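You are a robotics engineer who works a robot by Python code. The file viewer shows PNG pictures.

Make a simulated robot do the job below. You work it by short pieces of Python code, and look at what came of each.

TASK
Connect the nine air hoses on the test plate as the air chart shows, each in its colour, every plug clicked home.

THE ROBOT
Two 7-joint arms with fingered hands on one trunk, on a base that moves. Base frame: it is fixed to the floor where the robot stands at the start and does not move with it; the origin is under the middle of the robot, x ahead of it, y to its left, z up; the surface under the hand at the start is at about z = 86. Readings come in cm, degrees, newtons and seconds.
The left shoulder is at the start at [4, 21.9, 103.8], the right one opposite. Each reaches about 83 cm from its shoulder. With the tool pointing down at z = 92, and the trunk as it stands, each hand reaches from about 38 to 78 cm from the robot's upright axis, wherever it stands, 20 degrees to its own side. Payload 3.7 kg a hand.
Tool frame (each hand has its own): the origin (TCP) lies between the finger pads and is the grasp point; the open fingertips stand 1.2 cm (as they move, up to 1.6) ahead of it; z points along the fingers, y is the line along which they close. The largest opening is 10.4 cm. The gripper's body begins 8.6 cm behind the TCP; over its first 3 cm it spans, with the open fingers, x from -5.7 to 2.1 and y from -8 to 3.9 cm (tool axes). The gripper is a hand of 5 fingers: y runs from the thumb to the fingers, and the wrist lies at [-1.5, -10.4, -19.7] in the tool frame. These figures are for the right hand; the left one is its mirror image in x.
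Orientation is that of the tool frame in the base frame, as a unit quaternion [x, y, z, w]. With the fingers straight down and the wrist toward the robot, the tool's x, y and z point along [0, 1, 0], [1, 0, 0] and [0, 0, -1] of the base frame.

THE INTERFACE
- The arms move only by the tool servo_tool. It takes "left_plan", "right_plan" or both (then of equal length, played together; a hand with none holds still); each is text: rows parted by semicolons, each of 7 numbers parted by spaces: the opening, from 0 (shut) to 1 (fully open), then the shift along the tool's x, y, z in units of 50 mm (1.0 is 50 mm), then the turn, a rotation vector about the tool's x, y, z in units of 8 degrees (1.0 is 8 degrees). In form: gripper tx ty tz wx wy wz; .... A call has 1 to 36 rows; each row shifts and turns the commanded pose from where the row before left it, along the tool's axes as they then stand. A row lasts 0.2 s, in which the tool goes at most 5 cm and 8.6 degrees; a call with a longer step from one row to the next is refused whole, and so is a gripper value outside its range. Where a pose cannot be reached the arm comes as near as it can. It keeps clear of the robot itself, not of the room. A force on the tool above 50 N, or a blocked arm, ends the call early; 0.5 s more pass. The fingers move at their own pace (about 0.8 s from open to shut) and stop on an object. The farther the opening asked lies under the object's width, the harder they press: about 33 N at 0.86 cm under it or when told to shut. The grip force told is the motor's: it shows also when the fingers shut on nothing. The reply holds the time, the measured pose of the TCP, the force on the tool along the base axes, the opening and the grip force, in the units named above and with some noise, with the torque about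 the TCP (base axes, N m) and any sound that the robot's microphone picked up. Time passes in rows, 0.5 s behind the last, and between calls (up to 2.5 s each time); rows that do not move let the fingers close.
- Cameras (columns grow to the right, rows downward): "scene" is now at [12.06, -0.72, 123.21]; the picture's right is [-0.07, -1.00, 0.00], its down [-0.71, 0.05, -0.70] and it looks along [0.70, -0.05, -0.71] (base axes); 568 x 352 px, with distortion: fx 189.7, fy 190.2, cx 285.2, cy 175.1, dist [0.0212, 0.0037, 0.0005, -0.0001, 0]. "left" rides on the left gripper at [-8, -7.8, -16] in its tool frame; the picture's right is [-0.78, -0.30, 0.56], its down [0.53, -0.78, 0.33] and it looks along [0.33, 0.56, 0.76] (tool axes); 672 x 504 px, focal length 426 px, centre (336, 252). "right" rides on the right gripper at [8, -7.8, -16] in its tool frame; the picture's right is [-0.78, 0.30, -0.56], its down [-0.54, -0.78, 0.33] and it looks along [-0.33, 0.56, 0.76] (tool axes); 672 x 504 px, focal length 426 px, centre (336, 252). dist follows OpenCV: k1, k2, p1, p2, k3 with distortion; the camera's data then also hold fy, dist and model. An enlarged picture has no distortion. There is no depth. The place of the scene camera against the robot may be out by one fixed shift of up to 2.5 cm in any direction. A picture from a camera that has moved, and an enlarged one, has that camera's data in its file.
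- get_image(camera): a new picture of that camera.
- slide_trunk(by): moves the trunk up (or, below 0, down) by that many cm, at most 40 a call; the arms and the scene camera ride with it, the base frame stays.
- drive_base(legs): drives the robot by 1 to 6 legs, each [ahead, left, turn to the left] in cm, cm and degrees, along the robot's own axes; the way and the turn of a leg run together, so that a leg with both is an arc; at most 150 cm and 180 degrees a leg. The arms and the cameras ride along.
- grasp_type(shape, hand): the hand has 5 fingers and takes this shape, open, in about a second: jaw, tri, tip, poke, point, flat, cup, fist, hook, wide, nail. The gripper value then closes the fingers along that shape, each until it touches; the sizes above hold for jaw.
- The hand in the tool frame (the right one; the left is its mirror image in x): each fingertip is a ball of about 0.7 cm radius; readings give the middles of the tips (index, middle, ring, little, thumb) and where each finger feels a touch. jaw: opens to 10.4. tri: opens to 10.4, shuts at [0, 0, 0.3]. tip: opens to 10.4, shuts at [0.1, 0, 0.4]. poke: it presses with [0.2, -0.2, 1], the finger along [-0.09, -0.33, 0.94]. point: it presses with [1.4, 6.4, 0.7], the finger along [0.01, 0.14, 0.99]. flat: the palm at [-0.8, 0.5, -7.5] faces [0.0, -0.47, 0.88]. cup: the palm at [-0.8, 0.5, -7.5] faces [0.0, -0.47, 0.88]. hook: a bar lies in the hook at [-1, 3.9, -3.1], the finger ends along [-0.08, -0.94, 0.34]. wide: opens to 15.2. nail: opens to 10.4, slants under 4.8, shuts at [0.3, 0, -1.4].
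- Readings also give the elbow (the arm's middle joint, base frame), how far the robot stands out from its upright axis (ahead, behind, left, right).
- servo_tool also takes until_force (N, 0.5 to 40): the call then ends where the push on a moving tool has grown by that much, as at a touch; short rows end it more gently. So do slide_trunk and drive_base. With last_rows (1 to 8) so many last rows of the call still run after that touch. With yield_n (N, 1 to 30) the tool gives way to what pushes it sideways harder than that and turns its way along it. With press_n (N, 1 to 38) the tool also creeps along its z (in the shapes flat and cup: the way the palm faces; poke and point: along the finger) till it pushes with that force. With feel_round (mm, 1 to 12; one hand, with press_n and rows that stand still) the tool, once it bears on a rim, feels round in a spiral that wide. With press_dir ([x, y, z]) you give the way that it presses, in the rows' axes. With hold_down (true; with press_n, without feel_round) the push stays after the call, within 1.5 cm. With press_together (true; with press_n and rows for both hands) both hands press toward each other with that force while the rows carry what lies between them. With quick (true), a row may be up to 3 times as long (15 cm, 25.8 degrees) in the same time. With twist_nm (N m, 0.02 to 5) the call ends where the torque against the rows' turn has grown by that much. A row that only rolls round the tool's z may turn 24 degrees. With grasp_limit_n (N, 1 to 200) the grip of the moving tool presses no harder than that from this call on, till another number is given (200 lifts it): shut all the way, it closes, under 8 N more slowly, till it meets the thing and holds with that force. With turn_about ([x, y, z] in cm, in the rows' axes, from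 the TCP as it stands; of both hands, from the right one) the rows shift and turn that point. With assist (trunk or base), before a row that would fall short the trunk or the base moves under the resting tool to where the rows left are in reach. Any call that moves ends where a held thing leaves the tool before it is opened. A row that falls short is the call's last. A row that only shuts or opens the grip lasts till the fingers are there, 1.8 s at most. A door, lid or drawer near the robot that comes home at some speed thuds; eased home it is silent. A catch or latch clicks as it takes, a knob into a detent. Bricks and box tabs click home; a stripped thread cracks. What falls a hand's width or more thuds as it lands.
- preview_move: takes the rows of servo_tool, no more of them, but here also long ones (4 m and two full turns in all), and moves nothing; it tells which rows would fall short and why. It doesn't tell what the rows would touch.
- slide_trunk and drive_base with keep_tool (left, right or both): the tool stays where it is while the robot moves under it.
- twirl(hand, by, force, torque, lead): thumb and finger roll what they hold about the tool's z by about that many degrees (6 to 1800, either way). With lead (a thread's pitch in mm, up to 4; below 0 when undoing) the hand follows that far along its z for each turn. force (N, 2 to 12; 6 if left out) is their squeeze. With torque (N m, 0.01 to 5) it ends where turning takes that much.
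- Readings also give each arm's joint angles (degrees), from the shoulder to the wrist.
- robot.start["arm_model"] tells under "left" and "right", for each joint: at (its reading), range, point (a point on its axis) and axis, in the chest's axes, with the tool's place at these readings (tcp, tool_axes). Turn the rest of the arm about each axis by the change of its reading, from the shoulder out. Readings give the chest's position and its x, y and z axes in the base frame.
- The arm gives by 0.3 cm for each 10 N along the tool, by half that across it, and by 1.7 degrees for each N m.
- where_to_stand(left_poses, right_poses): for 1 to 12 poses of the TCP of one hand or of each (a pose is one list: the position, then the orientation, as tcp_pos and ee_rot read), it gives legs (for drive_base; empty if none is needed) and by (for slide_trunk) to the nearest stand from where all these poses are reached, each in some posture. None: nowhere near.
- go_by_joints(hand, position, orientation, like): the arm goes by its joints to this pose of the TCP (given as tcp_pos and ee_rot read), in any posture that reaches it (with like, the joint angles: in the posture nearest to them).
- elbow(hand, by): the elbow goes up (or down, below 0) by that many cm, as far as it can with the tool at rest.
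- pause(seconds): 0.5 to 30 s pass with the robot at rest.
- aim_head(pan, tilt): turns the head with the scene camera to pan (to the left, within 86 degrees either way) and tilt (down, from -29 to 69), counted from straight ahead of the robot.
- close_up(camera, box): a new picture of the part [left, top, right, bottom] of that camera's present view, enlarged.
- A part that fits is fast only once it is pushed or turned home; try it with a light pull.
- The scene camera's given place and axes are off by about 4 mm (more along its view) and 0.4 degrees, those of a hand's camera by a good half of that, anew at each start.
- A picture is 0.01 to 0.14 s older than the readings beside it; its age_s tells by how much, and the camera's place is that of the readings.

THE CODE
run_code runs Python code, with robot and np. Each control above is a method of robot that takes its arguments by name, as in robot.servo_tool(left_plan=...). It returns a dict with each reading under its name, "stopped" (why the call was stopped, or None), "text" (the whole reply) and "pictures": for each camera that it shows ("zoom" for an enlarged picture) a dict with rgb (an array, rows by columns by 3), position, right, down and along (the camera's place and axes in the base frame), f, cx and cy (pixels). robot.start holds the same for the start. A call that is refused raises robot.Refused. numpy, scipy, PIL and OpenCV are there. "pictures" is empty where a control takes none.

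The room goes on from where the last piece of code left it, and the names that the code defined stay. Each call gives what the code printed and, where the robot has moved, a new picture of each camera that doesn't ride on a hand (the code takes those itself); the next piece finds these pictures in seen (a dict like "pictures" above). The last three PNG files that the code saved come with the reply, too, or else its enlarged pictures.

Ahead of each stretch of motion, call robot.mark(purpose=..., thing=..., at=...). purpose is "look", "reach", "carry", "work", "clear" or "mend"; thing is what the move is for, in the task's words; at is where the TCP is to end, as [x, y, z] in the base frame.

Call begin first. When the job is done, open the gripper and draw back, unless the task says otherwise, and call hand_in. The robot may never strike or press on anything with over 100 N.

Request:
begin()

```text
The code runs in /workdir/runs/start0.
time_s: 0.0
left_tcp_pos: [38.6, 18.08, 114.87]
left_ee_rot: [0.707, 0.707, 0.0, 0.0]
left_force: [0.7, 0.5, 0.1]
left_ft_torque: [-0.01, 0.02, -0.01]
left_grip_width: 10.35
left_gripper_force: 0.0
left_shape: jaw
left_fingertips: [[-0.61, 5.78, 0.28], [1.02, 5.88, 0.37], [2.88, 6.04, -0.06], [4.25, 5.75, -1.89], [-0.03, -5.88, 0.14]]
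left_joint angles: [119.2, 43.3, -60.0, 107.8, 92.1, -115.2, 63.4]
left_elbow: [24.85, 42.56, 116.69]
right_tcp_pos: [39.82, -15.3, 116.96]
right_ee_rot: [0.708, 0.706, 0.0, -0.001]
right_force: [-1.1, -0.2, 0.1]
right_ft_torque: [0.0, 0.02, -0.03]
right_grip_width: 10.37
right_gripper_force: 0.0
right_shape: jaw
right_fingertips: [[0.51, 5.78, 0.32], [-1.18, 5.85, 0.41], [-2.76, 5.92, 0.05], [-4.32, 5.74, -1.87], [0.04, -5.91, 0.19]]
right_joint angles: [122.2, 37.1, -62.2, 101.1, 91.1, -115.2, 63.3]
right_elbow: [25.77, -40.01, 118.75]
trunk travel left (down, up): [-27.5, 19.6]
robot x, y, heading: [-0.21, 0.02, 0.1]
stands out: [47.4, 40.9, 50.0, 47.2]
chest position: [0.2, 0.08, 103.6]
chest axes: [[1.0, 0.0, -0.0011], [0.0, 1.0, -0.0002], [0.0011, 0.0002, 1.0]]
head pan, tilt: [-4.3, 45.3]
at 0 s; pictures: scene
```

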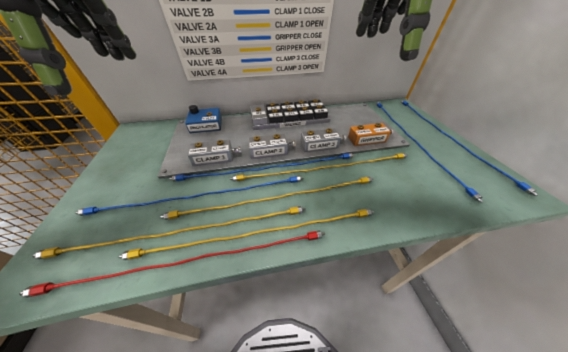

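```python
print(robot.start.keys())
print(robot.start['arm_model'])
s=robot.start['pictures']['scene']
print({k:v for k,v in s.items() if k!='rgb'})
r=robot.close_up(camera='scene', box=[150,0,350,100])
r=robot.close_up(camera='scene', box=[160,90,290,180])
r=robot.close_up(camera='scene', box=[270,90,410,180])
```

```text
dict_keys(['stopped', 'text', 'time_s', 'left_tcp_pos', 'left_ee_rot', 'left_force', 'left_ft_torque', 'left_grip_width', 'left_gripper_force', 'left_shape', 'left_fingertips', 'left_joint angles', 'left_elbow', 'right_tcp_pos', 'right_ee_rot', 'right_force', 'right_ft_torque', 'right_grip_width', 'right_gripper_force', 'right_shape', 'right_fingertips', 'right_joint angles', 'right_elbow', 'trunk travel left (down, up)', 'robot x, y, heading', 'stands out', 'chest position', 'chest axes', 'head pan, tilt', 'pictures', 'arm_model'])
{'left': {'at': [119.25, 43.28, -60.01, 107.75, 92.1, -115.17, 63.45], 'range': [[-66.0, 170.0], [-23.0, 147.0], [-147.0, 147.0], [2.0, 144.0], [-164.0, 164.0], [-115.0, 115.0], [-172.0, 172.0]], 'point': [[3.88, 15.05, 0.07], [3.88, 21.9, 0.07], [9.92, 28.42, 3.46], [24.57, 42.38, 12.83], [26.56, 35.72, 19.41], [27.89, 19.6, 31.02], [31.2, 19.6, 26.64]], 'axis': [[0.0, -1.0, -0.0002], [-0.4895, -0.0001, 0.872], [-0.6348, -0.6855, -0.3565], [0.7228, -0.3638, -0.5875], [-0.0665, 0.8096, -0.5832], [-0.7138, -0.447, -0.5392], [-0.6027, 0.0, 0.798]], 'slides': [False, False, False, False, False, False, False], 'tcp': [38.35, 18.1, 11.31], 'tool_axes': [[0.0, 1.0, 0.0], [1.0, 0.0, 0.0011], [0.0011, 0.0, -1.0]]}, 'right': {'at': [122.24, 37.11, -62.18, 101.1, 91.1, -115.17, 63.31], 'range': [[-66.0, 170.0], [-23.0, 147.0], [-147.0, 147.0], [2.0, 144.0], [-164.0, 164.0], [-115.0, 115.0], [-172.0, 172.0]], 'point': [[3.88, -15.08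, 0.06], [3.88, -21.93, 0.06], [10.3, -27.67, 4.11], [25.67, -39.66, 14.94], [27.71, -33.0, 21.51], [29.06, -16.91, 33.16], [32.37, -16.9, 28.77]], 'axis': [[0.0, -1.0, -0.0002], [0.5344, 0.0001, -0.8452], [0.6741, -0.6034, 0.4261], [-0.7106, -0.3723, 0.597], [0.068, 0.8082, 0.585], [0.7137, -0.4491, 0.5375], [0.602, 0.0011, -0.7985]], 'slides': [False, False, False, False, False, False, False], 'tcp': [39.51, -15.38, 13.44], 'tool_axes': [[-0.0007, 1.0, 0.0009], [1.0, 0.0007, 0.0003], [0.0003, 0.0009, -1.0]]}}
{'position': array([ 12.06,  -0.72, 123.21]), 'right': array([-7.470e-02, -9.972e-01,  2.000e-04]), 'down': array([-0.71  ,  0.053 , -0.7023]), 'along': array([ 0.7003, -0.0526, -0.7119]), 'f': 189.7, 'cx': 285.2, 'cy': 175.1, 'fy': 190.2, 'dist': array([ 0.0212,  0.0037,  0.0005, -0.0001,  0.    ]), 'model': 'radial', 'age_s': 0.106}
at 0 s; pictures: 002_zoom.png, 003_zoom.png, 004_zoom.png
```

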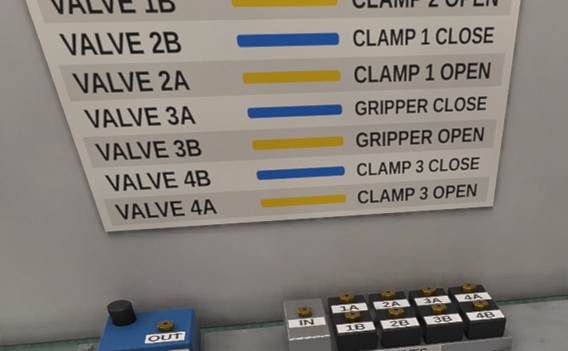

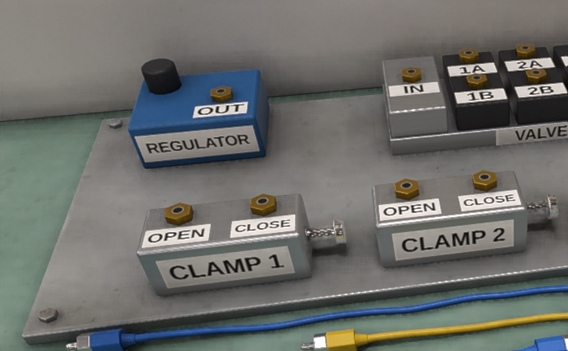

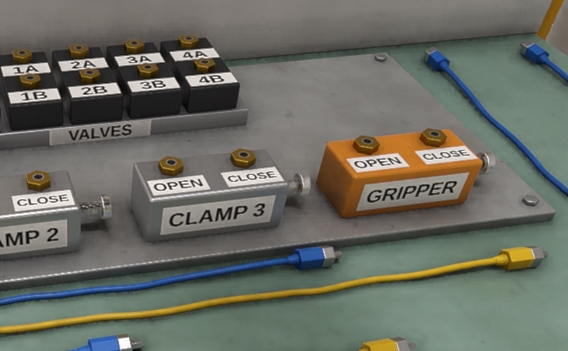

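```python
from PIL import Image
import os
def save(p,name):
    Image.fromarray(np.asarray(p['rgb']).astype(np.uint8)).save(name)
L0=robot.get_image(camera='left')['pictures']['left']
R0=robot.get_image(camera='right')['pictures']['right']
S0=robot.get_image(camera='scene')['pictures']['scene']
save(L0,'L0.png');save(R0,'R0.png')
for p in (L0,R0,S0): print({k:v for k,v in p.items() if k!='rgb'})
```

```text
{'position': array([ 30.82,  10.11, 130.88]), 'right': array([-0.295 , -0.7762, -0.5572]), 'down': array([-0.7769,  0.5343, -0.333 ]), 'along': array([ 0.5562,  0.3347, -0.7607]), 'f': 425.9, 'cx': 336.0, 'cy': 252.0, 'age_s': 0.1}
{'position': array([ 32.12,  -7.31, 133.05]), 'right': array([ 0.2987, -0.7753,  0.5565]), 'down': array([-0.7764, -0.5365, -0.3308]), 'along': array([ 0.555 , -0.3333, -0.7622]), 'f': 425.9, 'cx': 336.0, 'cy': 252.0, 'age_s': 0.11}
{'position': array([ 12.06,  -0.72, 123.21]), 'right': array([-7.470e-02, -9.972e-01,  2.000e-04]), 'down': array([-0.71  ,  0.053 , -0.7023]), 'along': array([ 0.7003, -0.0526, -0.7119]), 'f': 189.7, 'cx': 285.2, 'cy': 175.1, 'fy': 190.2, 'dist': array([ 0.0212,  0.0037,  0.0005, -0.0001,  0.    ]), 'model': 'radial', 'age_s': 0.106}
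at 0 s; pictures: L0.png, R0.png
```

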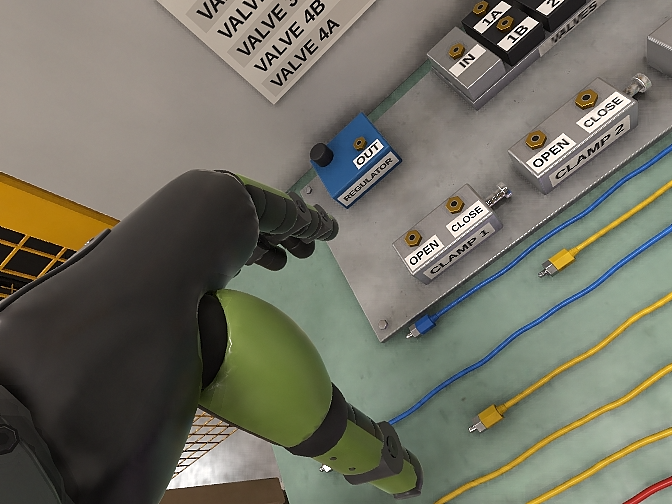

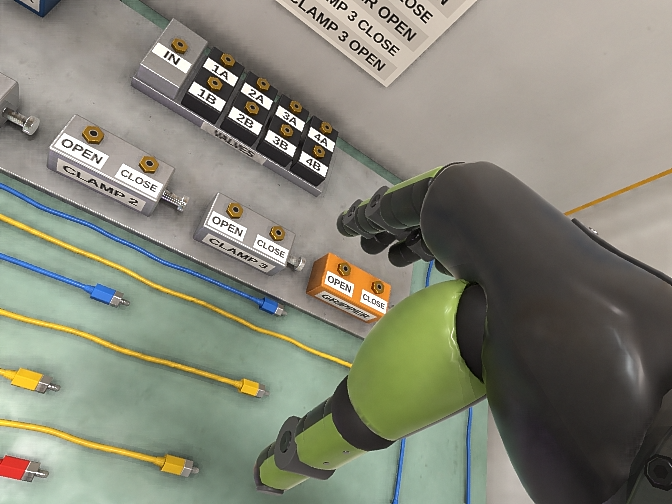

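```python
Z={}
def zoom(cam,box,name=None):
    p=robot.close_up(camera=cam,box=[int(b) for b in box])['pictures']['zoom']
    if name: Z[name]=p; save(p,name+'.png')
    return p
# keep enlarged pictures of this view first
ZS={}
for i,box in enumerate([[160,90,255,149],[240,85,335,144],[180,125,275,184],[285,110,400,181]]):
    ZS[i]=zoom('scene',box)
robot.mark(purpose='look',thing='air chart',at=[38.6,18.08,114.87])
r=robot.aim_head(pan=0,tilt=22)
print(r['text'])
p=zoom('scene',[170,0,380,180],'chart')
```

```text
time_s: 1.3
left_tcp_pos: [38.63, 18.11, 114.87]
left_ee_rot: [0.707, 0.707, 0.0, 0.0]
left_force: [1.5, -0.4, -0.1]
left_ft_torque: [-0.02, 0.0, -0.01]
left_grip_width: 10.35
left_gripper_force: 0.0
left_shape: jaw
left_fingertips: [[-0.61, 5.78, 0.28], [1.02, 5.88, 0.37], [2.88, 6.04, -0.06], [4.25, 5.75, -1.89], [-0.03, -5.88, 0.14]]
left_joint angles: [119.2, 43.3, -60.0, 107.7, 92.1, -115.2, 63.4]
left_elbow: [24.85, 42.56, 116.69]
right_tcp_pos: [39.85, -15.27, 116.96]
right_ee_rot: [0.708, 0.706, 0.0, -0.001]
right_force: [0.8, -1.2, 0.7]
right_ft_torque: [-0.01, -0.01, 0.0]
right_grip_width: 10.37
right_gripper_force: 0.1
right_shape: jaw
right_fingertips: [[0.51, 5.78, 0.32], [-1.18, 5.85, 0.41], [-2.76, 5.92, 0.05], [-4.32, 5.74, -1.87], [0.04, -5.91, 0.19]]
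right_joint angles: [122.2, 37.0, -62.2, 101.0, 91.1, -115.2, 63.3]
right_elbow: [25.71, -39.8, 118.65]
trunk travel left (down, up): [-27.5, 19.6]
robot x, y, heading: [-0.21, 0.02, 0.1]
stands out: [47.4, 40.9, 50.0, 47.2]
chest position: [0.2, 0.08, 103.6]
chest axes: [[1.0, 0.0, -0.0011], [0.0, 1.0, -0.0002], [0.0011, 0.0002, 1.0]]
head pan, tilt: [0.0, 21.9]
at 1 s; pictures: scene, chart.png
```

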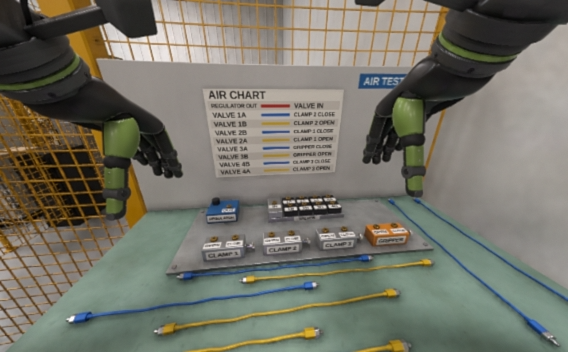

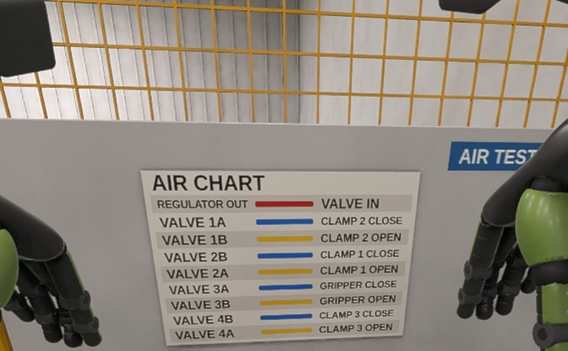

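```python
S1=seen['scene']
print({k:v for k,v in S1.items() if k!='rgb'})
p=zoom('scene',[195,85,355,184],'chart')
p=zoom('scene',[195,188,355,287],'s1a')
p=zoom('scene',[290,188,450,287],'s1b')
print({k:v for k,v in p.items() if k!='rgb'})
```

```text
{'position': array([1.386e+01, 1.000e-02, 1.277e+02]), 'right': array([-7.e-04, -1.e+00,  2.e-04]), 'down': array([-3.742e-01,  1.000e-04, -9.274e-01]), 'along': array([ 9.274e-01, -7.000e-04, -3.742e-01]), 'f': 189.7, 'cx': 285.2, 'cy': 175.1, 'fy': 190.2, 'dist': array([ 0.0212,  0.0037,  0.0005, -0.0001,  0.    ]), 'model': 'radial', 'age_s': 0.114}
{'position': array([1.386e+01, 1.000e-02, 1.277e+02]), 'right': array([-7.e-04, -1.e+00,  2.e-04]), 'down': array([-3.742e-01,  1.000e-04, -9.274e-01]), 'along': array([ 9.274e-01, -7.000e-04, -3.742e-01]), 'f': 678.7, 'cx': -14.5, 'cy': -45.1, 'age_s': 0.114}
at 1 s; pictures: chart.png, s1a.png, s1b.png
```

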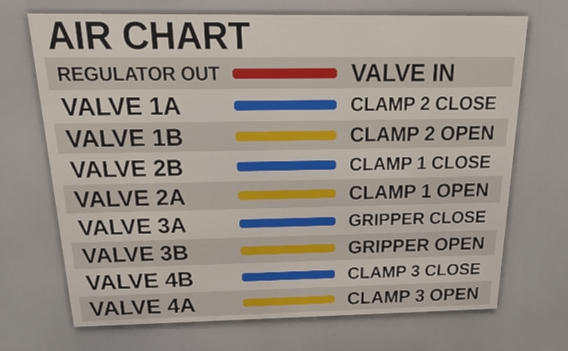

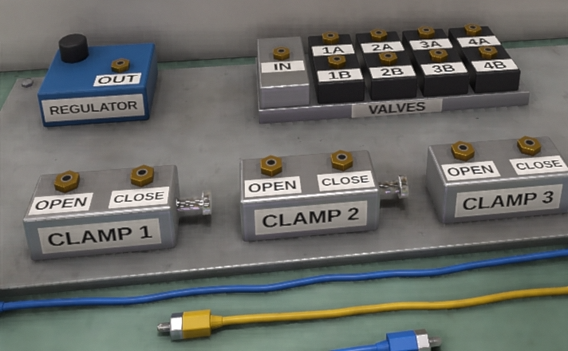

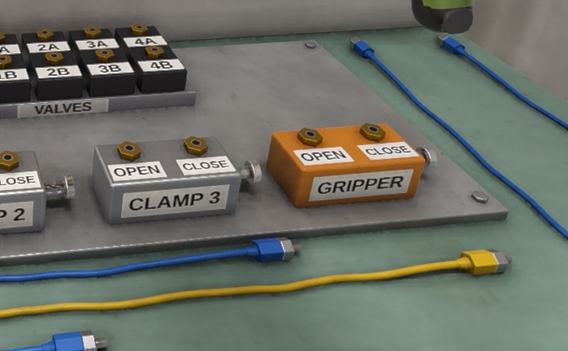

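```python
p=zoom('left',[420,0,588,126],'La')
p=zoom('right',[160,30,344,168],'Ra')
p=zoom('right',[140,430,224,493],'Rb')
```

```text
at 1 s; pictures: La.png, Ra.png, Rb.png
```

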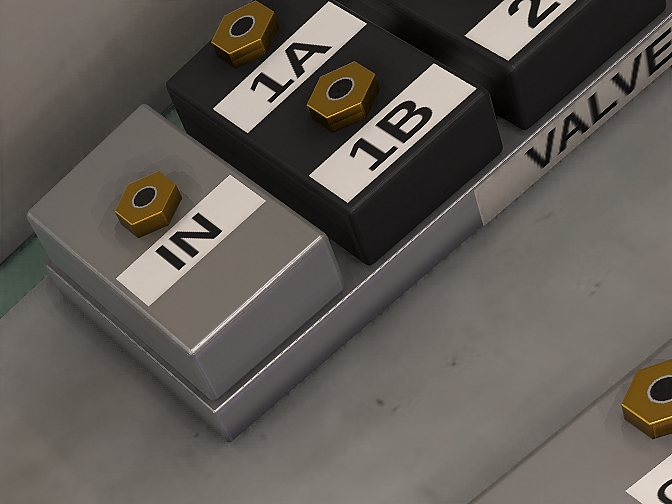

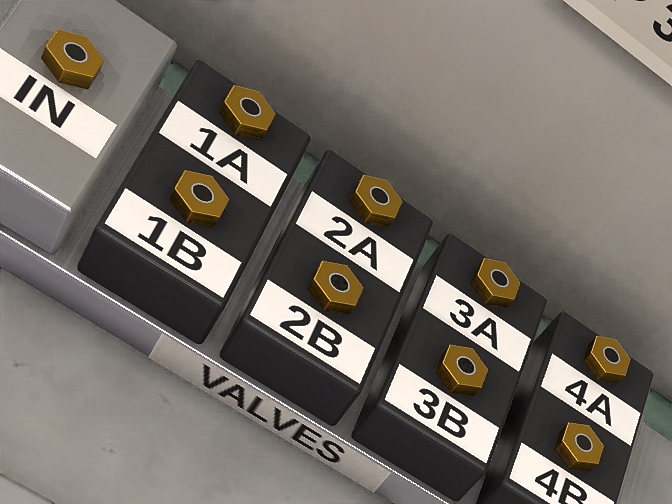

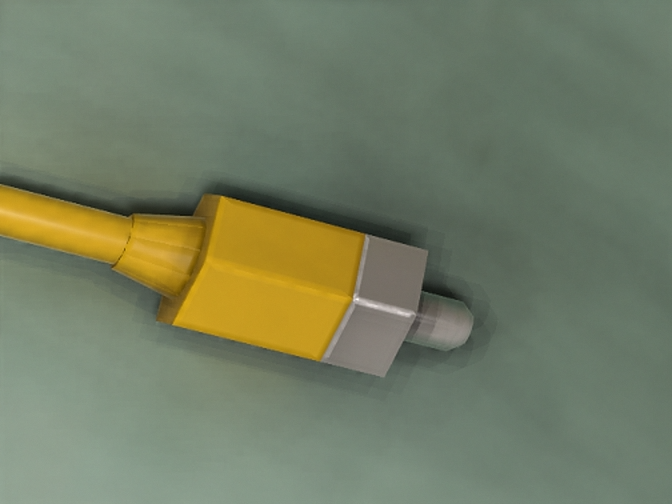

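```python
import cv2
from scipy.spatial.transform import Rotation as Rot
def ray(p,u,v):
    fy=p.get('fy',p['f'])
    if 'dist' in p and p['dist'] is not None:
        K=np.array([[p['f'],0,p['cx']],[0,fy,p['cy']],[0,0,1]])
        x,y=cv2.undistortPoints(np.array([[[u,v]]],float),K,np.array(p['dist'],float))[0,0]
    else:
        x=(u-p['cx'])/p['f']; y=(v-p['cy'])/fy
    d=np.array(p['right'])*x+np.array(p['down'])*y+np.array(p['along'])
    return np.array(p['position'],float),d/np.linalg.norm(d)
def proj(p,X):
    d=np.array(X,float)-np.array(p['position'])
    x=d@p['right']/(d@p['along']); y=d@p['down']/(d@p['along'])
    if 'dist' in p and p['dist'] is not None:
        k=p['dist'];r2=x*x+y*y
        s=1+k[0]*r2+k[1]*r2*r2
        x,y=x*s+2*k[2]*x*y+k[3]*(r2+2*x*x), y*s+k[2]*(r2+2*y*y)+2*k[3]*x*y
    return np.array([p['cx']+p['f']*x,p['cy']+p.get('fy',p['f'])*y])
def onz(p,u,v,z):
    o,d=ray(p,u,v); return o+d*(z-o[2])/d[2]
def tri(rays):
    A=np.zeros((3,3));b=np.zeros(3)
    for o,d in rays:
        M=np.eye(3)-np.outer(d,d);A+=M;b+=M@o
    X=np.linalg.solve(A,b)
    return X,[float(np.linalg.norm(np.cross(X-o,d))) for o,d in rays]
np.set_printoptions(precision=2,suppress=True,linewidth=150)
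for n,a,b in [('IN',(143,196),(75,52)),('1A',(242,26),(250,107)),('1B',(341,89),(202,192))]:
    print(n,tri([ray(Z['La'],*a),ray(Z['Ra'],*b)]))
p=zoom('left',[490,70,658,196],'Lb')
p=zoom('right',[40,100,208,226],'Rc')
p=zoom('right',[200,180,400,330],'Rd')
```

```text
IN (array([73.11,  3.23, 92.92]), [0.08570069620097678, 0.08570069620097857])
1A (array([76.18, -1.71, 92.94]), [0.0952323904494795, 0.09523239044949236])
1B (array([71.51, -2.24, 92.97]), [0.13127336309253926, 0.13127336309250504])
at 1 s; pictures: Lb.png, Rc.png, Rd.png
```

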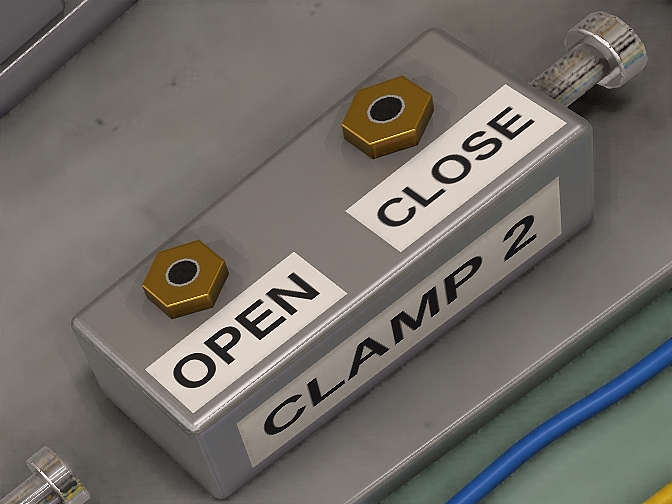

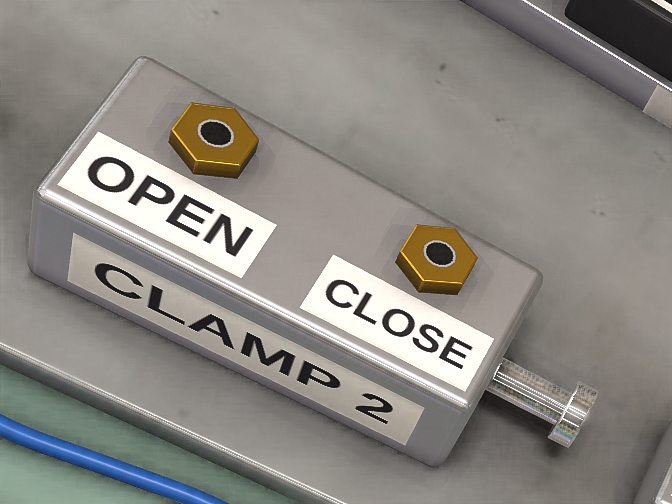

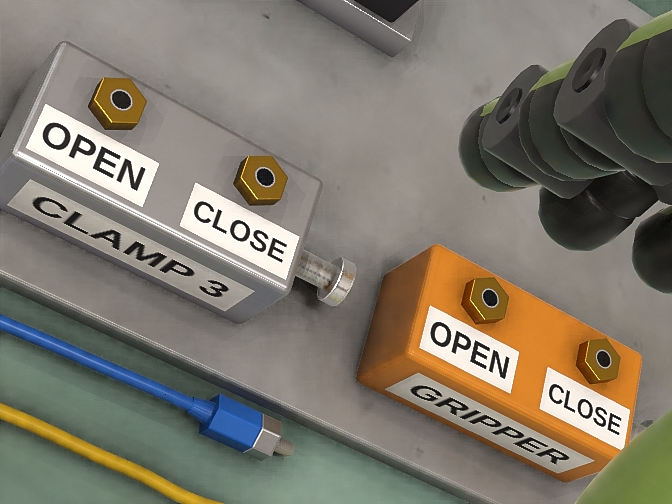

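```python
for n,a,b in [('C2O',(181,271),(215,132)),('C2C',(385,108),(438,253))]:
    print(n,tri([ray(Z['Lb'],*a),ray(Z['Rc'],*b)]))
for n,b in [('C3O',(120,99)),('C3C',(264,177)),('GO',(489,298)),('GC',(602,358))]:
    print(n,onz(Z['Rd'],*b,92.0),onz(Z['Rd'],*b,91.0))
for n,b in [('2A',(379,195)),('2B',(339,282)),('3A',(498,278)),('3B',(466,365)),('4A',(610,354)),('4B',(583,443))]:
    print(n,onz(Z['Ra'],*b,92.95))
p=zoom('left',[295,100,463,226],'Lc')
p=zoom('left',[370,170,538,296],'Ld')
p=zoom('left',[400,230,600,380],'Le')
```

```text
C2O (array([56.44,  3.15, 92.95]), [0.11554692689017554, 0.1155469268901547])
C2C (array([57.06, -2.26, 92.94]), [0.11053221764011195, 0.11053221764012607])
C3O [ 58.93 -11.92  92.  ] [ 59.58 -12.03  91.  ]
C3C [ 59.55 -17.48  92.  ] [ 60.22 -17.73  91.  ]
GO [ 60.69 -27.27  92.  ] [ 61.39 -27.76  91.  ]
GC [ 61.36 -32.78  92.  ] [ 62.07 -33.4   91.  ]
2A [76.92 -6.7  92.95]
2B [72.29 -7.26 92.95]
3A [ 77.45 -11.7   92.95]
3B [ 72.88 -12.3   92.95]
4A [ 78.08 -16.72  92.95]
4B [ 73.41 -17.31  92.95]
at 1 s; pictures: Lc.png, Ld.png, Le.png
```

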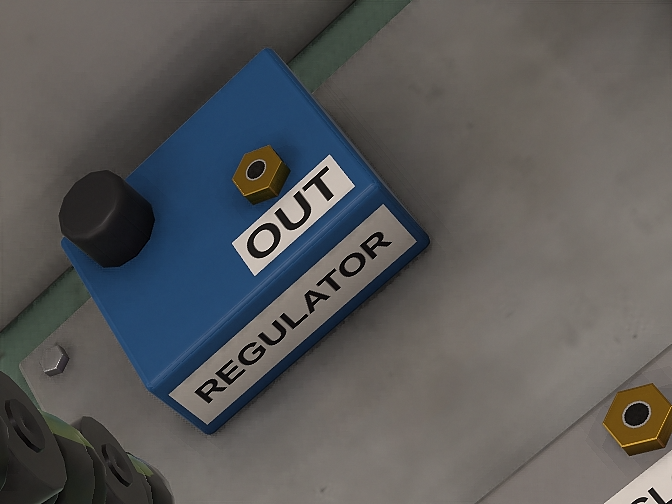

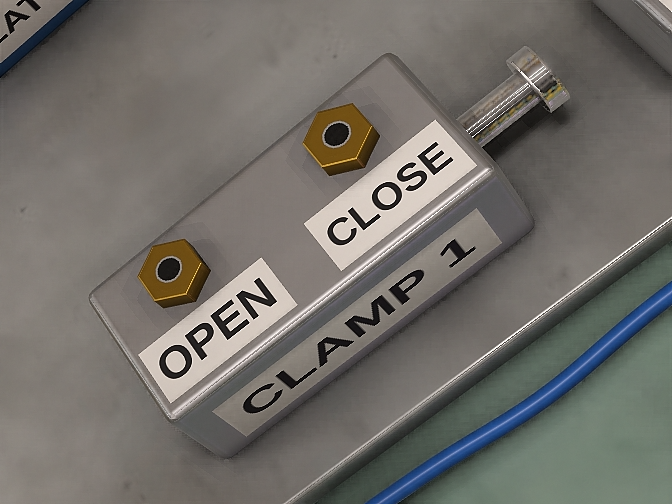

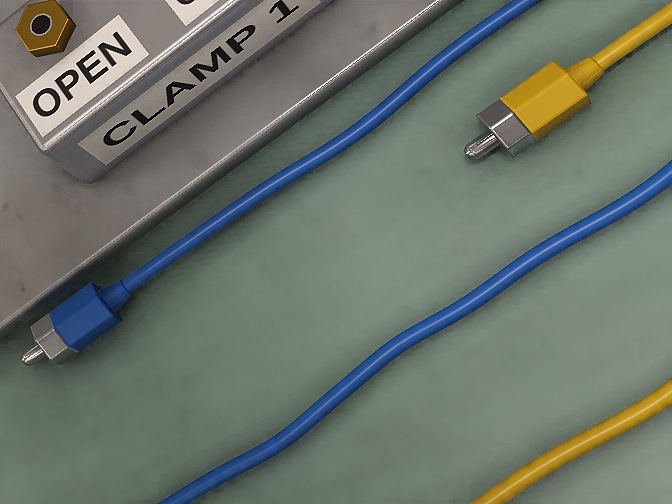

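```python
PZ=92.95
P={}
P['IN']=np.array([73.11,3.23,PZ]);P['1A']=np.array([76.18,-1.71,PZ]);P['1B']=np.array([71.51,-2.24,PZ])
P['C2O']=np.array([56.44,3.15,PZ]);P['C2C']=np.array([57.06,-2.26,PZ])
for n,b in [('C3O',(120,99)),('C3C',(264,177)),('GO',(489,298)),('GC',(602,358))]: P[n]=onz(Z['Rd'],*b,PZ)
for n,b in [('2A',(379,195)),('2B',(339,282)),('3A',(498,278)),('3B',(466,365)),('4A',(610,354)),('4B',(583,443))]: P[n]=onz(Z['Ra'],*b,PZ)
P['OUT']=onz(Z['Lc'],256,168,PZ);P['C1O']=onz(Z['Ld'],168,269,PZ);P['C1C']=onz(Z['Ld'],337,133,PZ)
for k,v in P.items(): print(k,v, proj(Z['s1a'],v),proj(Z['s1b'],v))
print('OUT',tri([ray(Z['Lc'],256,168),ray(Z['s1a'],120,63)]))
print('C1O',tri([ray(Z['Ld'],168,269),ray(Z['s1a'],66,177)]))
print('GC',tri([ray(Z['Rd'],602,358),ray(Z['s1b'],373,128)]))
print('blue L tip',tri([ray(Z['Le'],24,360),ray(S0,171,178)]))
print('yellow L tip',tri([ray(Z['Le'],467,155),ray(Z['s1a'],158,327)]))
print('blue R tip',tri([ray(Z['Rd'],294,452),ray(Z['s1b'],300,247)]))
print('screw',tri([ray(Z['Lc'],52,357),ray(Z['s1a'],26,81)]))
```

```text
IN [73.11  3.23 92.95] [287.17  55.37] [-47.15  55.34]
1A [76.18 -1.71 92.95] [335.64  40.37] [ 1.5  40.28]
1B [71.51 -2.24 92.95] [342.11  63.69] [ 7.99 63.69]
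C2O [56.44  3.15 92.95] [278.78 165.21] [-55.58 165.58]
C2C [57.06 -2.26 92.95] [348.15 159.95] [ 14.06 160.31]
C3O [ 58.31 -11.81  92.95] [466.59 149.72] [132.94 150.04]
C3C [ 58.92 -17.25  92.95] [532.13 144.86] [198.72 145.16]
GO [ 60.03 -26.81  92.95] [644.01 136.3 ] [311.01 136.56]
GC [ 60.69 -32.19  92.95] [704.94 131.39] [372.16 131.64]
2A [76.92 -6.7  92.95] [382.68  36.91] [48.71 36.82]
2B [72.29 -7.26 92.95] [392.34  59.57] [58.41 59.56]
3A [ 77.45 -11.7   92.95] [429.26  34.48] [95.46 34.37]
3B [ 72.88 -12.3   92.95] [442.03  56.5 ] [108.28  56.47]
4A [ 78.08 -16.72  92.95] [475.05  31.63] [141.43  31.52]
4B [ 73.41 -17.31  92.95] [490.88  53.81] [157.31  53.78]
OUT [70.65 18.46 92.95] [129.23  68.34] [-205.68   68.36]
C1O [54.52 18.07 92.95] [ 78.29 182.27] [-256.8   182.71]
C1C [55.16 12.64 92.95] [152.69 176.45] [-182.13  176.86]
OUT (array([68.  , 18.14, 95.29]), [0.2523738903526039, 0.25237389035261987])
C1O (array([53.21, 17.97, 94.73]), [0.3246660909496515, 0.32466609094965737])
GC (array([ 60.12, -31.74,  93.73]), [0.03852655113855309, 0.038526551138548734])
blue L tip (array([46.48, 24.41, 89.48]), [0.2855737286790215, 0.2855737286790254])
yellow L tip (array([45.47, 10.17, 89.22]), [0.2778469512488623, 0.2778469512488553])
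blue R tip (array([ 53.06, -23.84,  88.11]), [0.0888021627503664, 0.08880216275036014])
screw (array([70.41, 28.16, 91.86]), [0.38354452869647476, 0.38354452869647915])
at 1 s; pictures: none, as the robot has not moved
```

```python
from scipy.optimize import least_squares
from scipy import ndimage as ndi
def dark_centre(p,uv,rad):
    g=np.asarray(p['rgb']).astype(float).mean(2)
    u,v=uv
    for it in range(3):
        yy,xx=np.mgrid[0:g.shape[0],0:g.shape[1]]
        m=(xx-u)**2+(yy-v)**2<rad**2
        lo=np.percentile(g[m],10);hi=np.percentile(g[m],90)
        th=lo+0.35*(hi-lo)
        lab,n=ndi.label((g<th)&m)
        if n==0: return np.array([u,v])
        # component nearest to centre
        best=min(range(1,n+1),key=lambda k:(np.hypot(xx[lab==k]-u,yy[lab==k]-v).min(),-(lab==k).sum()))
        mm=lab==best
        u,v=xx[mm].mean(),yy[mm].mean()
    return np.array([u,v])
obs=[]
def add(cam,img,d,rad):
    for n,uv in d.items():
        c=dark_centre(Z[img],uv,rad)
        obs.append((cam,img,n,c)); 
        if np.hypot(*(c-uv))>1.8: print(img,n,uv,c)
add('L','La',{'IN':(143,196),'1A':(242,26),'1B':(341,89)},14)
add('L','Lb',{'C2O':(181,271),'C2C':(385,108)},18)
add('L','Lc',{'OUT':(256,168),'C1C':(637,413)},13)
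add('L','Ld',{'C1O':(168,269),'C1C':(337,133)},16)
add('R','Ra',{'IN':(75,52),'1A':(250,107),'1B':(202,192),'2A':(379,195),'2B':(339,282),'3A':(498,278),'3B':(466,365),'4A':(610,354),'4B':(583,443)},13)
add('R','Rc',{'C2O':(215,132),'C2C':(438,253)},17)
add('R','Rd',{'C3O':(120,99),'C3C':(264,177),'GO':(489,298),'GC':(602,358)},11)
S1z={}
for n in P:
    uv=proj(S1,P[n])+np.array([-1.5,-0.8])
    S1z[n]=robot.close_up(camera='scene',box=[int(uv[0]-24),int(uv[1]-15),int(uv[0]+24),int(uv[1]+15)])['pictures']['zoom']
mont=np.vstack([np.hstack([cv2.resize(np.asarray(S1z[n]['rgb']),(284,176)) for n in list(P)[i*6:i*6+6]]) for i in range(3)])
Image.fromarray(mont).save('m.png')
print(list(P), S1z['IN']['rgb'].shape,S1z['IN']['f'])
```

```text
['IN', '1A', '1B', 'C2O', 'C2C', 'C3O', 'C3C', 'GO', 'GC', '2A', '2B', '3A', '3B', '4A', '4B', 'OUT', 'C1O', 'C1C'] (351, 568, 3) 2232.4
at 1 s; pictures: m.png
```

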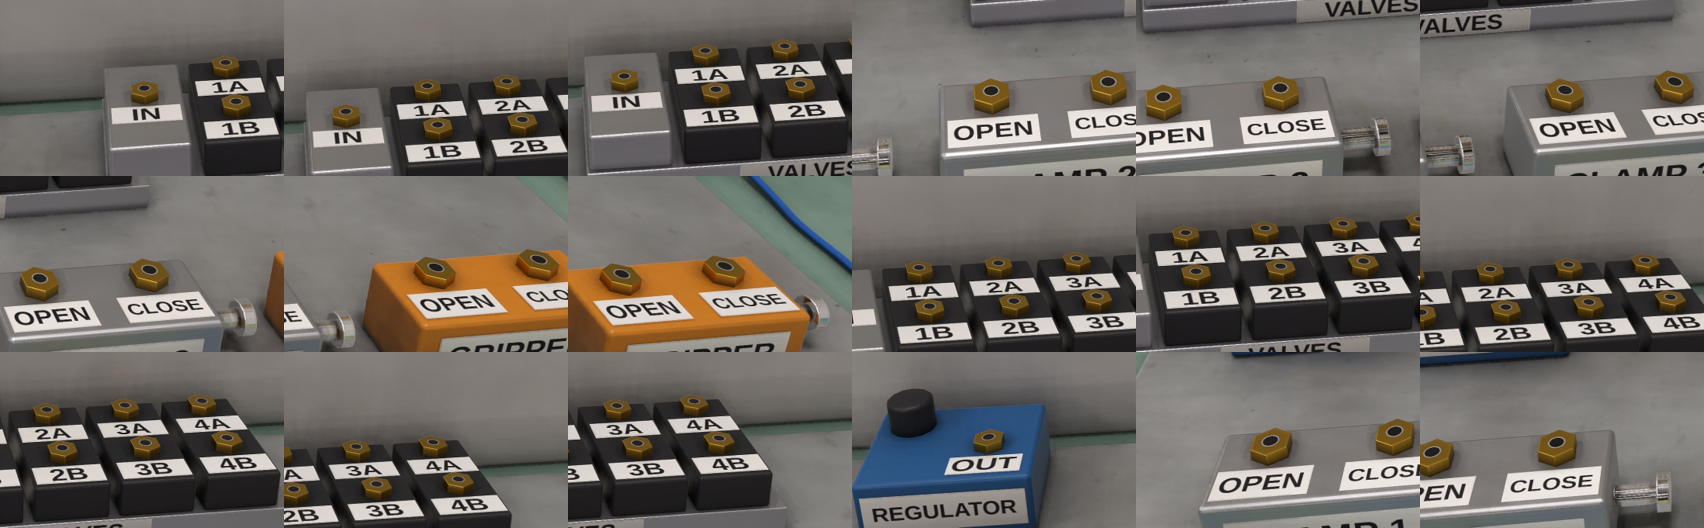

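```python
d={'IN':(145,89),'1A':(144,88),'1B':(148,91),'C2O':(139,92),'C2C':(145,90),'C3O':(145,92),'C3C':(150,94),'GO':(151,94),'GC':(155,92),'2A':(147,89),'2B':(145,92),'3A':(141,89),'3B':(146,92),'4A':(149,92),'4B':(151,88),'OUT':(137,86),'C1O':(135,89),'C1C':(137,91)}
for n,uv in d.items():
    Z['s1_'+n]=S1z[n]
    add('S','s1_'+n,{n:(uv[0]*2,uv[1]*2)},10)
names=list(P)
def corr(p,c):
    # c: shift in camera axes(3), rot in camera axes (deg,3), base-frame shift(3)
    q=dict(p)
    Rm=np.array([p['right'],p['down'],p['along']],float).T
    U,_,Vt=np.linalg.svd(Rm);Rm=U@Vt
    R2=Rm@Rot.from_rotvec(np.radians(c[3:6])).as_matrix()
    q['position']=np.array(p['position'])+Rm@c[:3]+(c[6:9] if len(c)>6 else 0)
    q['right'],q['down'],q['along']=R2.T
    return q
def unpack(x):
    return {'L':x[:6],'R':x[6:12],'S':x[12:21]},{n:np.array([x[22+2*i],x[23+2*i],x[21]]) for i,n in enumerate(names)}
def res(x):
    C,Q=unpack(x);r=[]
    for cam,img,n,uv in obs:
        q=corr(Z[img],C[cam]); r+=list((proj(q,Q[n])-uv)/q['f']/0.0005)
    r+=list(x[:3]/0.15)+list(x[3:6]/0.17)+list(x[6:9]/0.15)+list(x[9:12]/0.17)+list(x[12:15]/0.3)+list(x[15:18]/0.3)+list(x[18:21]/1.2)
    return np.array(r)
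x0=np.r_[np.zeros(21),PZ,np.array([P[n][:2] for n in names]).ravel()]
sol=least_squares(res,x0)
C,Q=unpack(sol.x)
print(C, np.sqrt((sol.fun**2).mean()))
for n in names: print(n,Q[n],Q[n]-P[n])
print(np.abs(sol.fun).max())
```

```text
s1_IN IN (290, 178) [288.07 175.  ]
s1_1A 1A (288, 176) [285.97 170.59]
s1_1B 1B (296, 182) [295.18 177.43]
s1_C2O C2O (278, 184) [277.74 180.55]
s1_C2C C2C (290, 180) [289.37 174.67]
s1_C3O C3O (290, 184) [290.36 179.23]
s1_GO GO (302, 188) [303.55 181.91]
s1_GC GC (310, 184) [312.23 178.58]
s1_2A 2A (294, 178) [292.34 172.72]
s1_2B 2B (290, 184) [288.42 179.18]
s1_3A 3A (282, 178) [279.77 176.58]
s1_3B 3B (292, 184) [290.15 180.19]
s1_4A 4A (298, 184) [297.86 179.38]
s1_4B 4B (302, 176) [301.51 171.17]
s1_OUT OUT (274, 172) [272.63 168.73]
s1_C1C C1C (274, 182) [273.32 179.72]
{'L': array([-0.08, -0.1 ,  0.04, -0.03,  0.01, -0.03]), 'R': array([-0.04,  0.12, -0.04,  0.03,  0.05, -0.09]), 'S': array([ 0.02,  0.02,  0.06, -0.36,  0.22, -0.13,  0.8 , -0.29, -0.58])} 1.097509877697929
IN [73.19  3.24 92.82] [ 0.08  0.01 -0.13]
1A [76.33 -1.7  92.82] [ 0.15  0.01 -0.13]
1B [71.68 -2.25 92.82] [ 0.17 -0.01 -0.13]
C2O [56.49  3.14 92.82] [ 0.05 -0.01 -0.13]
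C2C [57.13 -2.29 92.82] [ 0.07 -0.03 -0.13]
C3O [ 58.27 -11.9   92.82] [-0.04 -0.09 -0.13]
C3C [ 58.91 -17.34  92.82] [-0.01 -0.09 -0.13]
GO [ 60.06 -26.95  92.82] [ 0.02 -0.14 -0.13]
GC [ 60.71 -32.38  92.82] [ 0.02 -0.18 -0.13]
2A [76.94 -6.75 92.82] [ 0.02 -0.05 -0.13]
2B [72.28 -7.29 92.82] [-0.01 -0.04 -0.13]
3A [ 77.54 -11.59  92.82] [ 0.09  0.11 -0.13]
3B [ 72.88 -12.34  92.82] [ 0.   -0.04 -0.13]
4A [ 78.14 -16.84  92.82] [ 0.06 -0.12 -0.13]
4B [ 73.49 -17.39  92.82] [ 0.08 -0.07 -0.13]
OUT [70.88 18.55 92.82] [ 0.23  0.09 -0.13]
C1O [54.72 18.12 92.82] [ 0.2   0.05 -0.13]
C1C [55.35 12.71 92.82] [ 0.2   0.07 -0.13]
8.118542198358531
at 1 s; pictures: none, as the robot has not moved
```

```python
sol=least_squares(res,sol.x,loss='soft_l1')
C,Q=unpack(sol.x)
print(C)
for n in names: print(n,Q[n])
robot.mark(purpose='look',thing='air hoses',at=[38.6,18.08,114.87])
r=robot.aim_head(pan=0,tilt=46)
S2=robot.get_image(camera='scene')['pictures']['scene']
Image.fromarray(cv2.resize(np.asarray(S2['rgb']),None,fx=2.5,fy=2.5,interpolation=cv2.INTER_CUBIC)).save('m.png')
```

```text
{'L': array([-0.1 , -0.1 ,  0.01, -0.06,  0.  , -0.  ]), 'R': array([-0.05,  0.16, -0.01,  0.03,  0.04, -0.02]), 'S': array([ 0.03,  0.02,  0.05, -0.38,  0.08, -0.07,  0.77, -0.44, -0.58])}
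IN [73.26  3.24 92.74]
1A [76.41 -1.7  92.74]
1B [71.75 -2.25 92.74]
C2O [56.53  3.15 92.74]
C2C [57.17 -2.29 92.74]
C3O [ 58.3  -11.92  92.74]
C3C [ 58.94 -17.36  92.74]
GO [ 60.07 -26.97  92.74]
GC [ 60.72 -32.4   92.74]
2A [77.   -6.76 92.74]
2B [72.34 -7.31 92.74]
3A [ 77.58 -11.77  92.74]
3B [ 72.94 -12.35  92.74]
4A [ 78.19 -16.86  92.74]
4B [ 73.53 -17.41  92.74]
OUT [70.96 18.61 92.74]
C1O [54.76 18.17 92.74]
C1C [55.39 12.74 92.74]
at 3 s; pictures: scene, m.png
```

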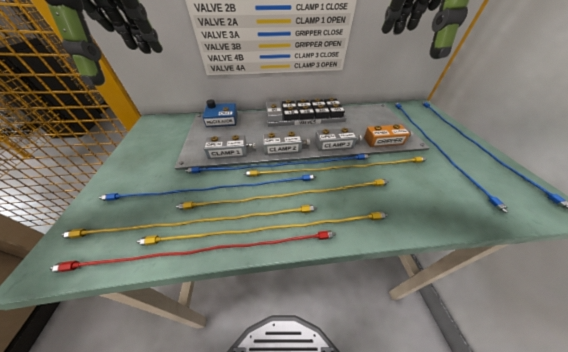

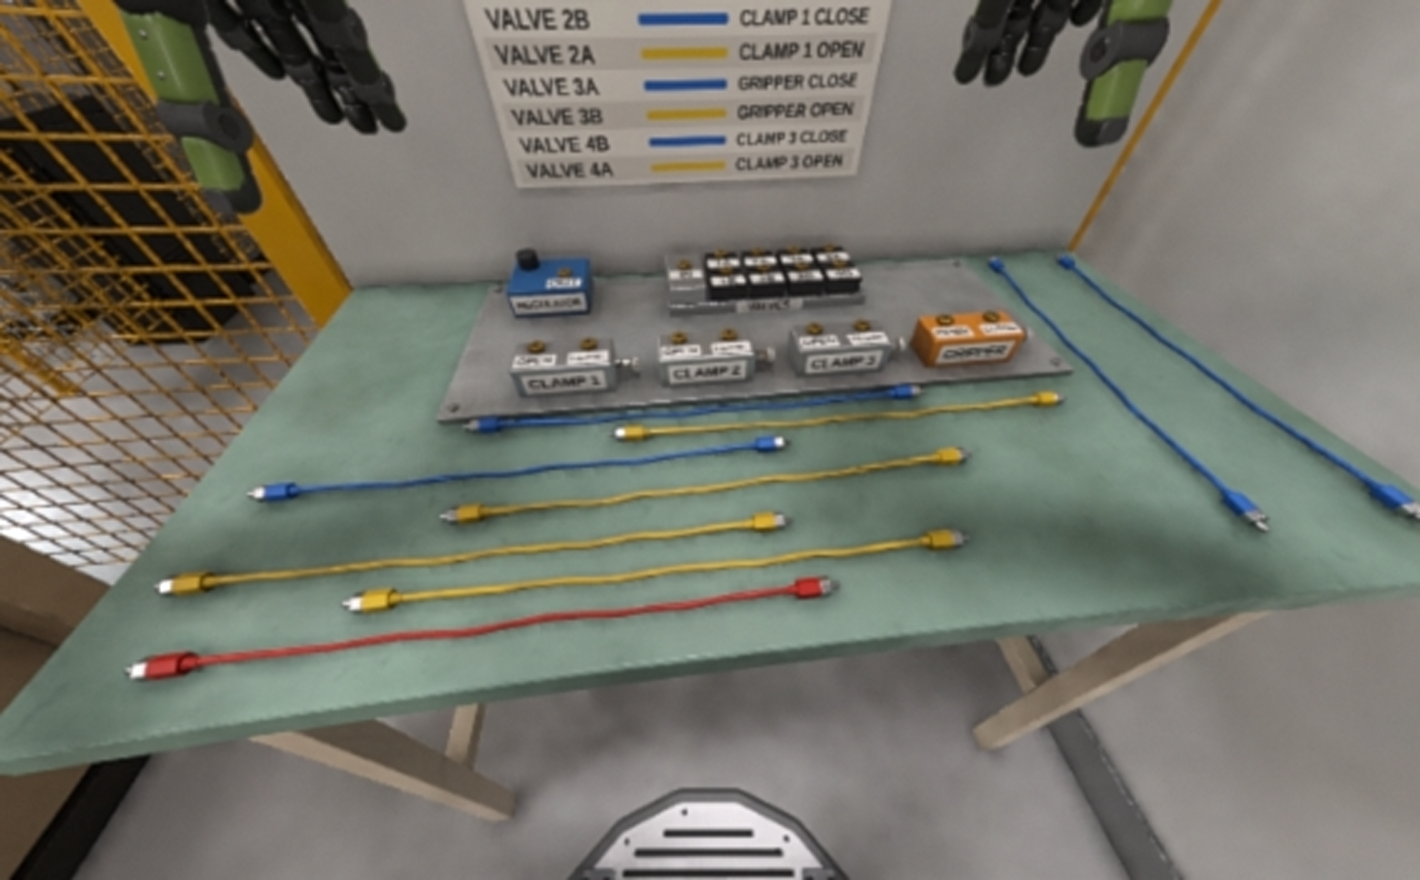

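```python
def cS(p): return corr(p,C['S'])
def cL(p): return corr(p,C['L'])
def cR(p): return corr(p,C['R'])
plugs_px={'b1L':(484,425),'b1R':(905,391),'y1L':(630,433),'y1R':(1047,399),'b2L':(272,492),'b2R':(771,443),'y2L':(463,514),'y2R':(951,456),'y3L':(183,584),'y3R':(769,521),'y4L':(370,601),'y4R':(944,540),'rL':(162,667),'rR':(814,587),'b3F':(996,265),'b3N':(1244,509),'b4F':(1066,262),'b4N':(1395,498)}
PZm={}
tiles=[]
for n,(u,v) in plugs_px.items():
    u/=2.5;v/=2.5
    l=int(min(max(u-21,0),568-42))
    p=robot.close_up(camera='scene',box=[l,int(v-13),l+42,int(v-13)+26])['pictures']['zoom']
    PZm[n]=p
    t=np.asarray(p['rgb']).copy()
    t=cv2.resize(t,(426,264),interpolation=cv2.INTER_AREA)
    cv2.putText(t,n,(3,15),0,0.6,(255,255,255),1)
    tiles.append(t)
Image.fromarray(np.vstack([np.hstack(tiles[i*3:i*3+3]) for i in range(3)])).save('m1.png')
Image.fromarray(np.vstack([np.hstack(tiles[9+i*3:9+i*3+3]) for i in range(3)])).save('m2.png')
print(p['rgb'].shape)
```

```text
(351, 568, 3)
at 3 s; pictures: m1.png, m2.png
```

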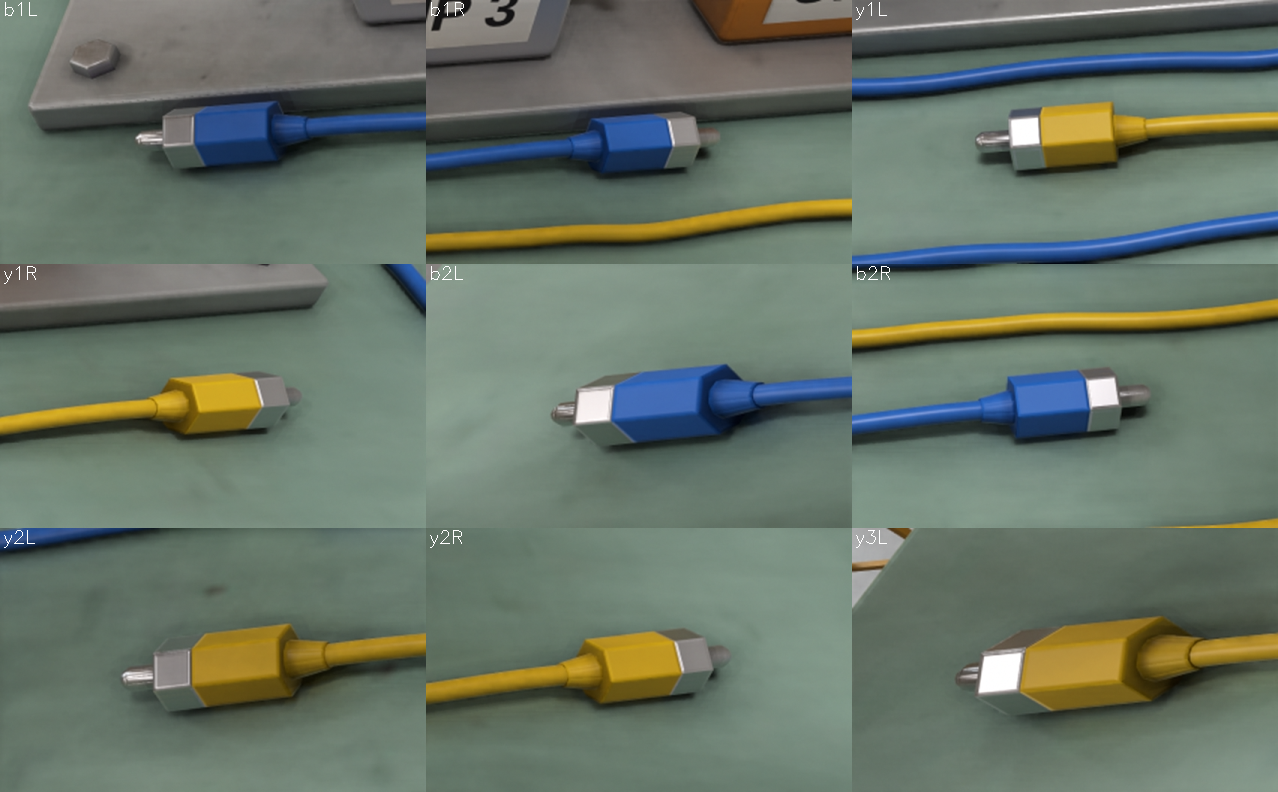

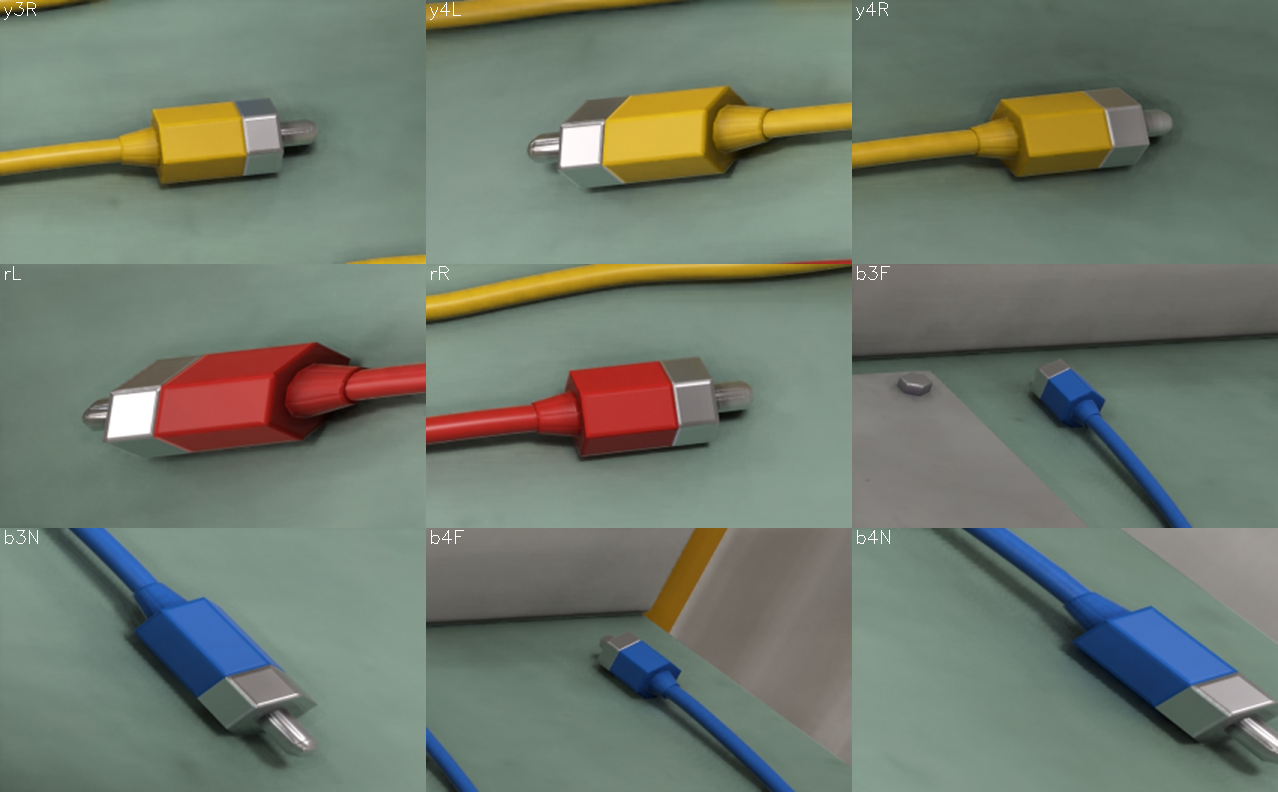

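```python
def tp(n,u,v):
    i=list(plugs_px).index(n)%9
    return ((u-(i%3)*426+0.5)/0.75-0.5,(v-(i//3)*264+0.5)*351/264-0.5)
a=cR(Z['Rb']);b=cS(PZm['y4R'])
for n,pa,pb in [('ridge rear',(205,262),(1018,118)),('ridge mid',(355,297),(1102,108)),('ridge front',(415,313),(1140,104)),('near up rear',(175,325),(1028,156)),('near up mid',(323,360),(1113,147)),('near up front',(385,377),(1149,143)),('far up rear',(218,197),(999,100)),('far up mid',(365,234),(1084,92)),('near low rear',(158,320),(1015,177)),('tip',(474,326),(1173,122)),('relief end',(122,240),(975,143))]:
    print(n,tri([ray(a,*pa),ray(b,*tp('y4R',*pb))]))
a=cL(Z['Le']);b=cS(PZm['y1L'])
print(tri([ray(a,467,155),ray(b,*tp('y1L',976,143))]))
print(tri([ray(a,597,60),ray(b,*tp('y1L',1146,129))]))
b=cS(PZm['b1L'])
print(tri([ray(a,24,360),ray(b,*tp('b1L',136,141))]))
print(tri([ray(a,128,286),ray(b,*tp('b1L',306,127))]))
Image.fromarray(cv2.resize(np.asarray(PZm['y4R']['rgb']),None,fx=2,fy=2,interpolation=cv2.INTER_CUBIC)).save('m.png')
```

```text
ridge rear (array([ 34.01, -18.5 ,  88.49]), [0.03329308616885831, 0.033293086168868426])
ridge mid (array([ 34.25, -20.28,  88.49]), [0.021465341701991277, 0.021465341701991554])
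ridge front (array([ 34.31, -21.03,  88.56]), [0.007946840369685593, 0.00794684036967576])
near up rear (array([ 33.35, -18.61,  88.13]), [0.028186664156734865, 0.028186664156741877])
near up mid (array([ 33.56, -20.38,  88.14]), [0.0029224236928732756, 0.0029224236928646545])
near up front (array([ 33.63, -21.13,  88.17]), [0.005323056301319972, 0.005323056301307361])
far up rear (array([ 34.66, -18.4 ,  88.15]), [0.0131870198038077, 0.013187019803793162])
far up mid (array([ 34.87, -20.21,  88.13]), [0.01950733377197989, 0.019507333771986657])
near low rear (array([ 33.35, -18.61,  87.3 ]), [0.02374513142219953, 0.023745131422194827])
tip (array([ 34.45, -22.07,  87.66]), [0.04002277385670488, 0.040022773856693984])
relief end (array([ 33.91, -17.76,  87.73]), [0.028800927075978, 0.028800927075980018])
(array([46.18, 10.02, 87.84]), [0.051035270103454065, 0.05103527010345452])
(array([46.78,  5.8 , 87.77]), [0.0945761222685316, 0.0945761222685238])
(array([47.27, 24.85, 87.89]), [0.09375786032268256, 0.09375786032267684])
(array([47.67, 20.63, 88.01]), [0.10458368403871268, 0.10458368403871855])
at 3 s; pictures: m.png
```

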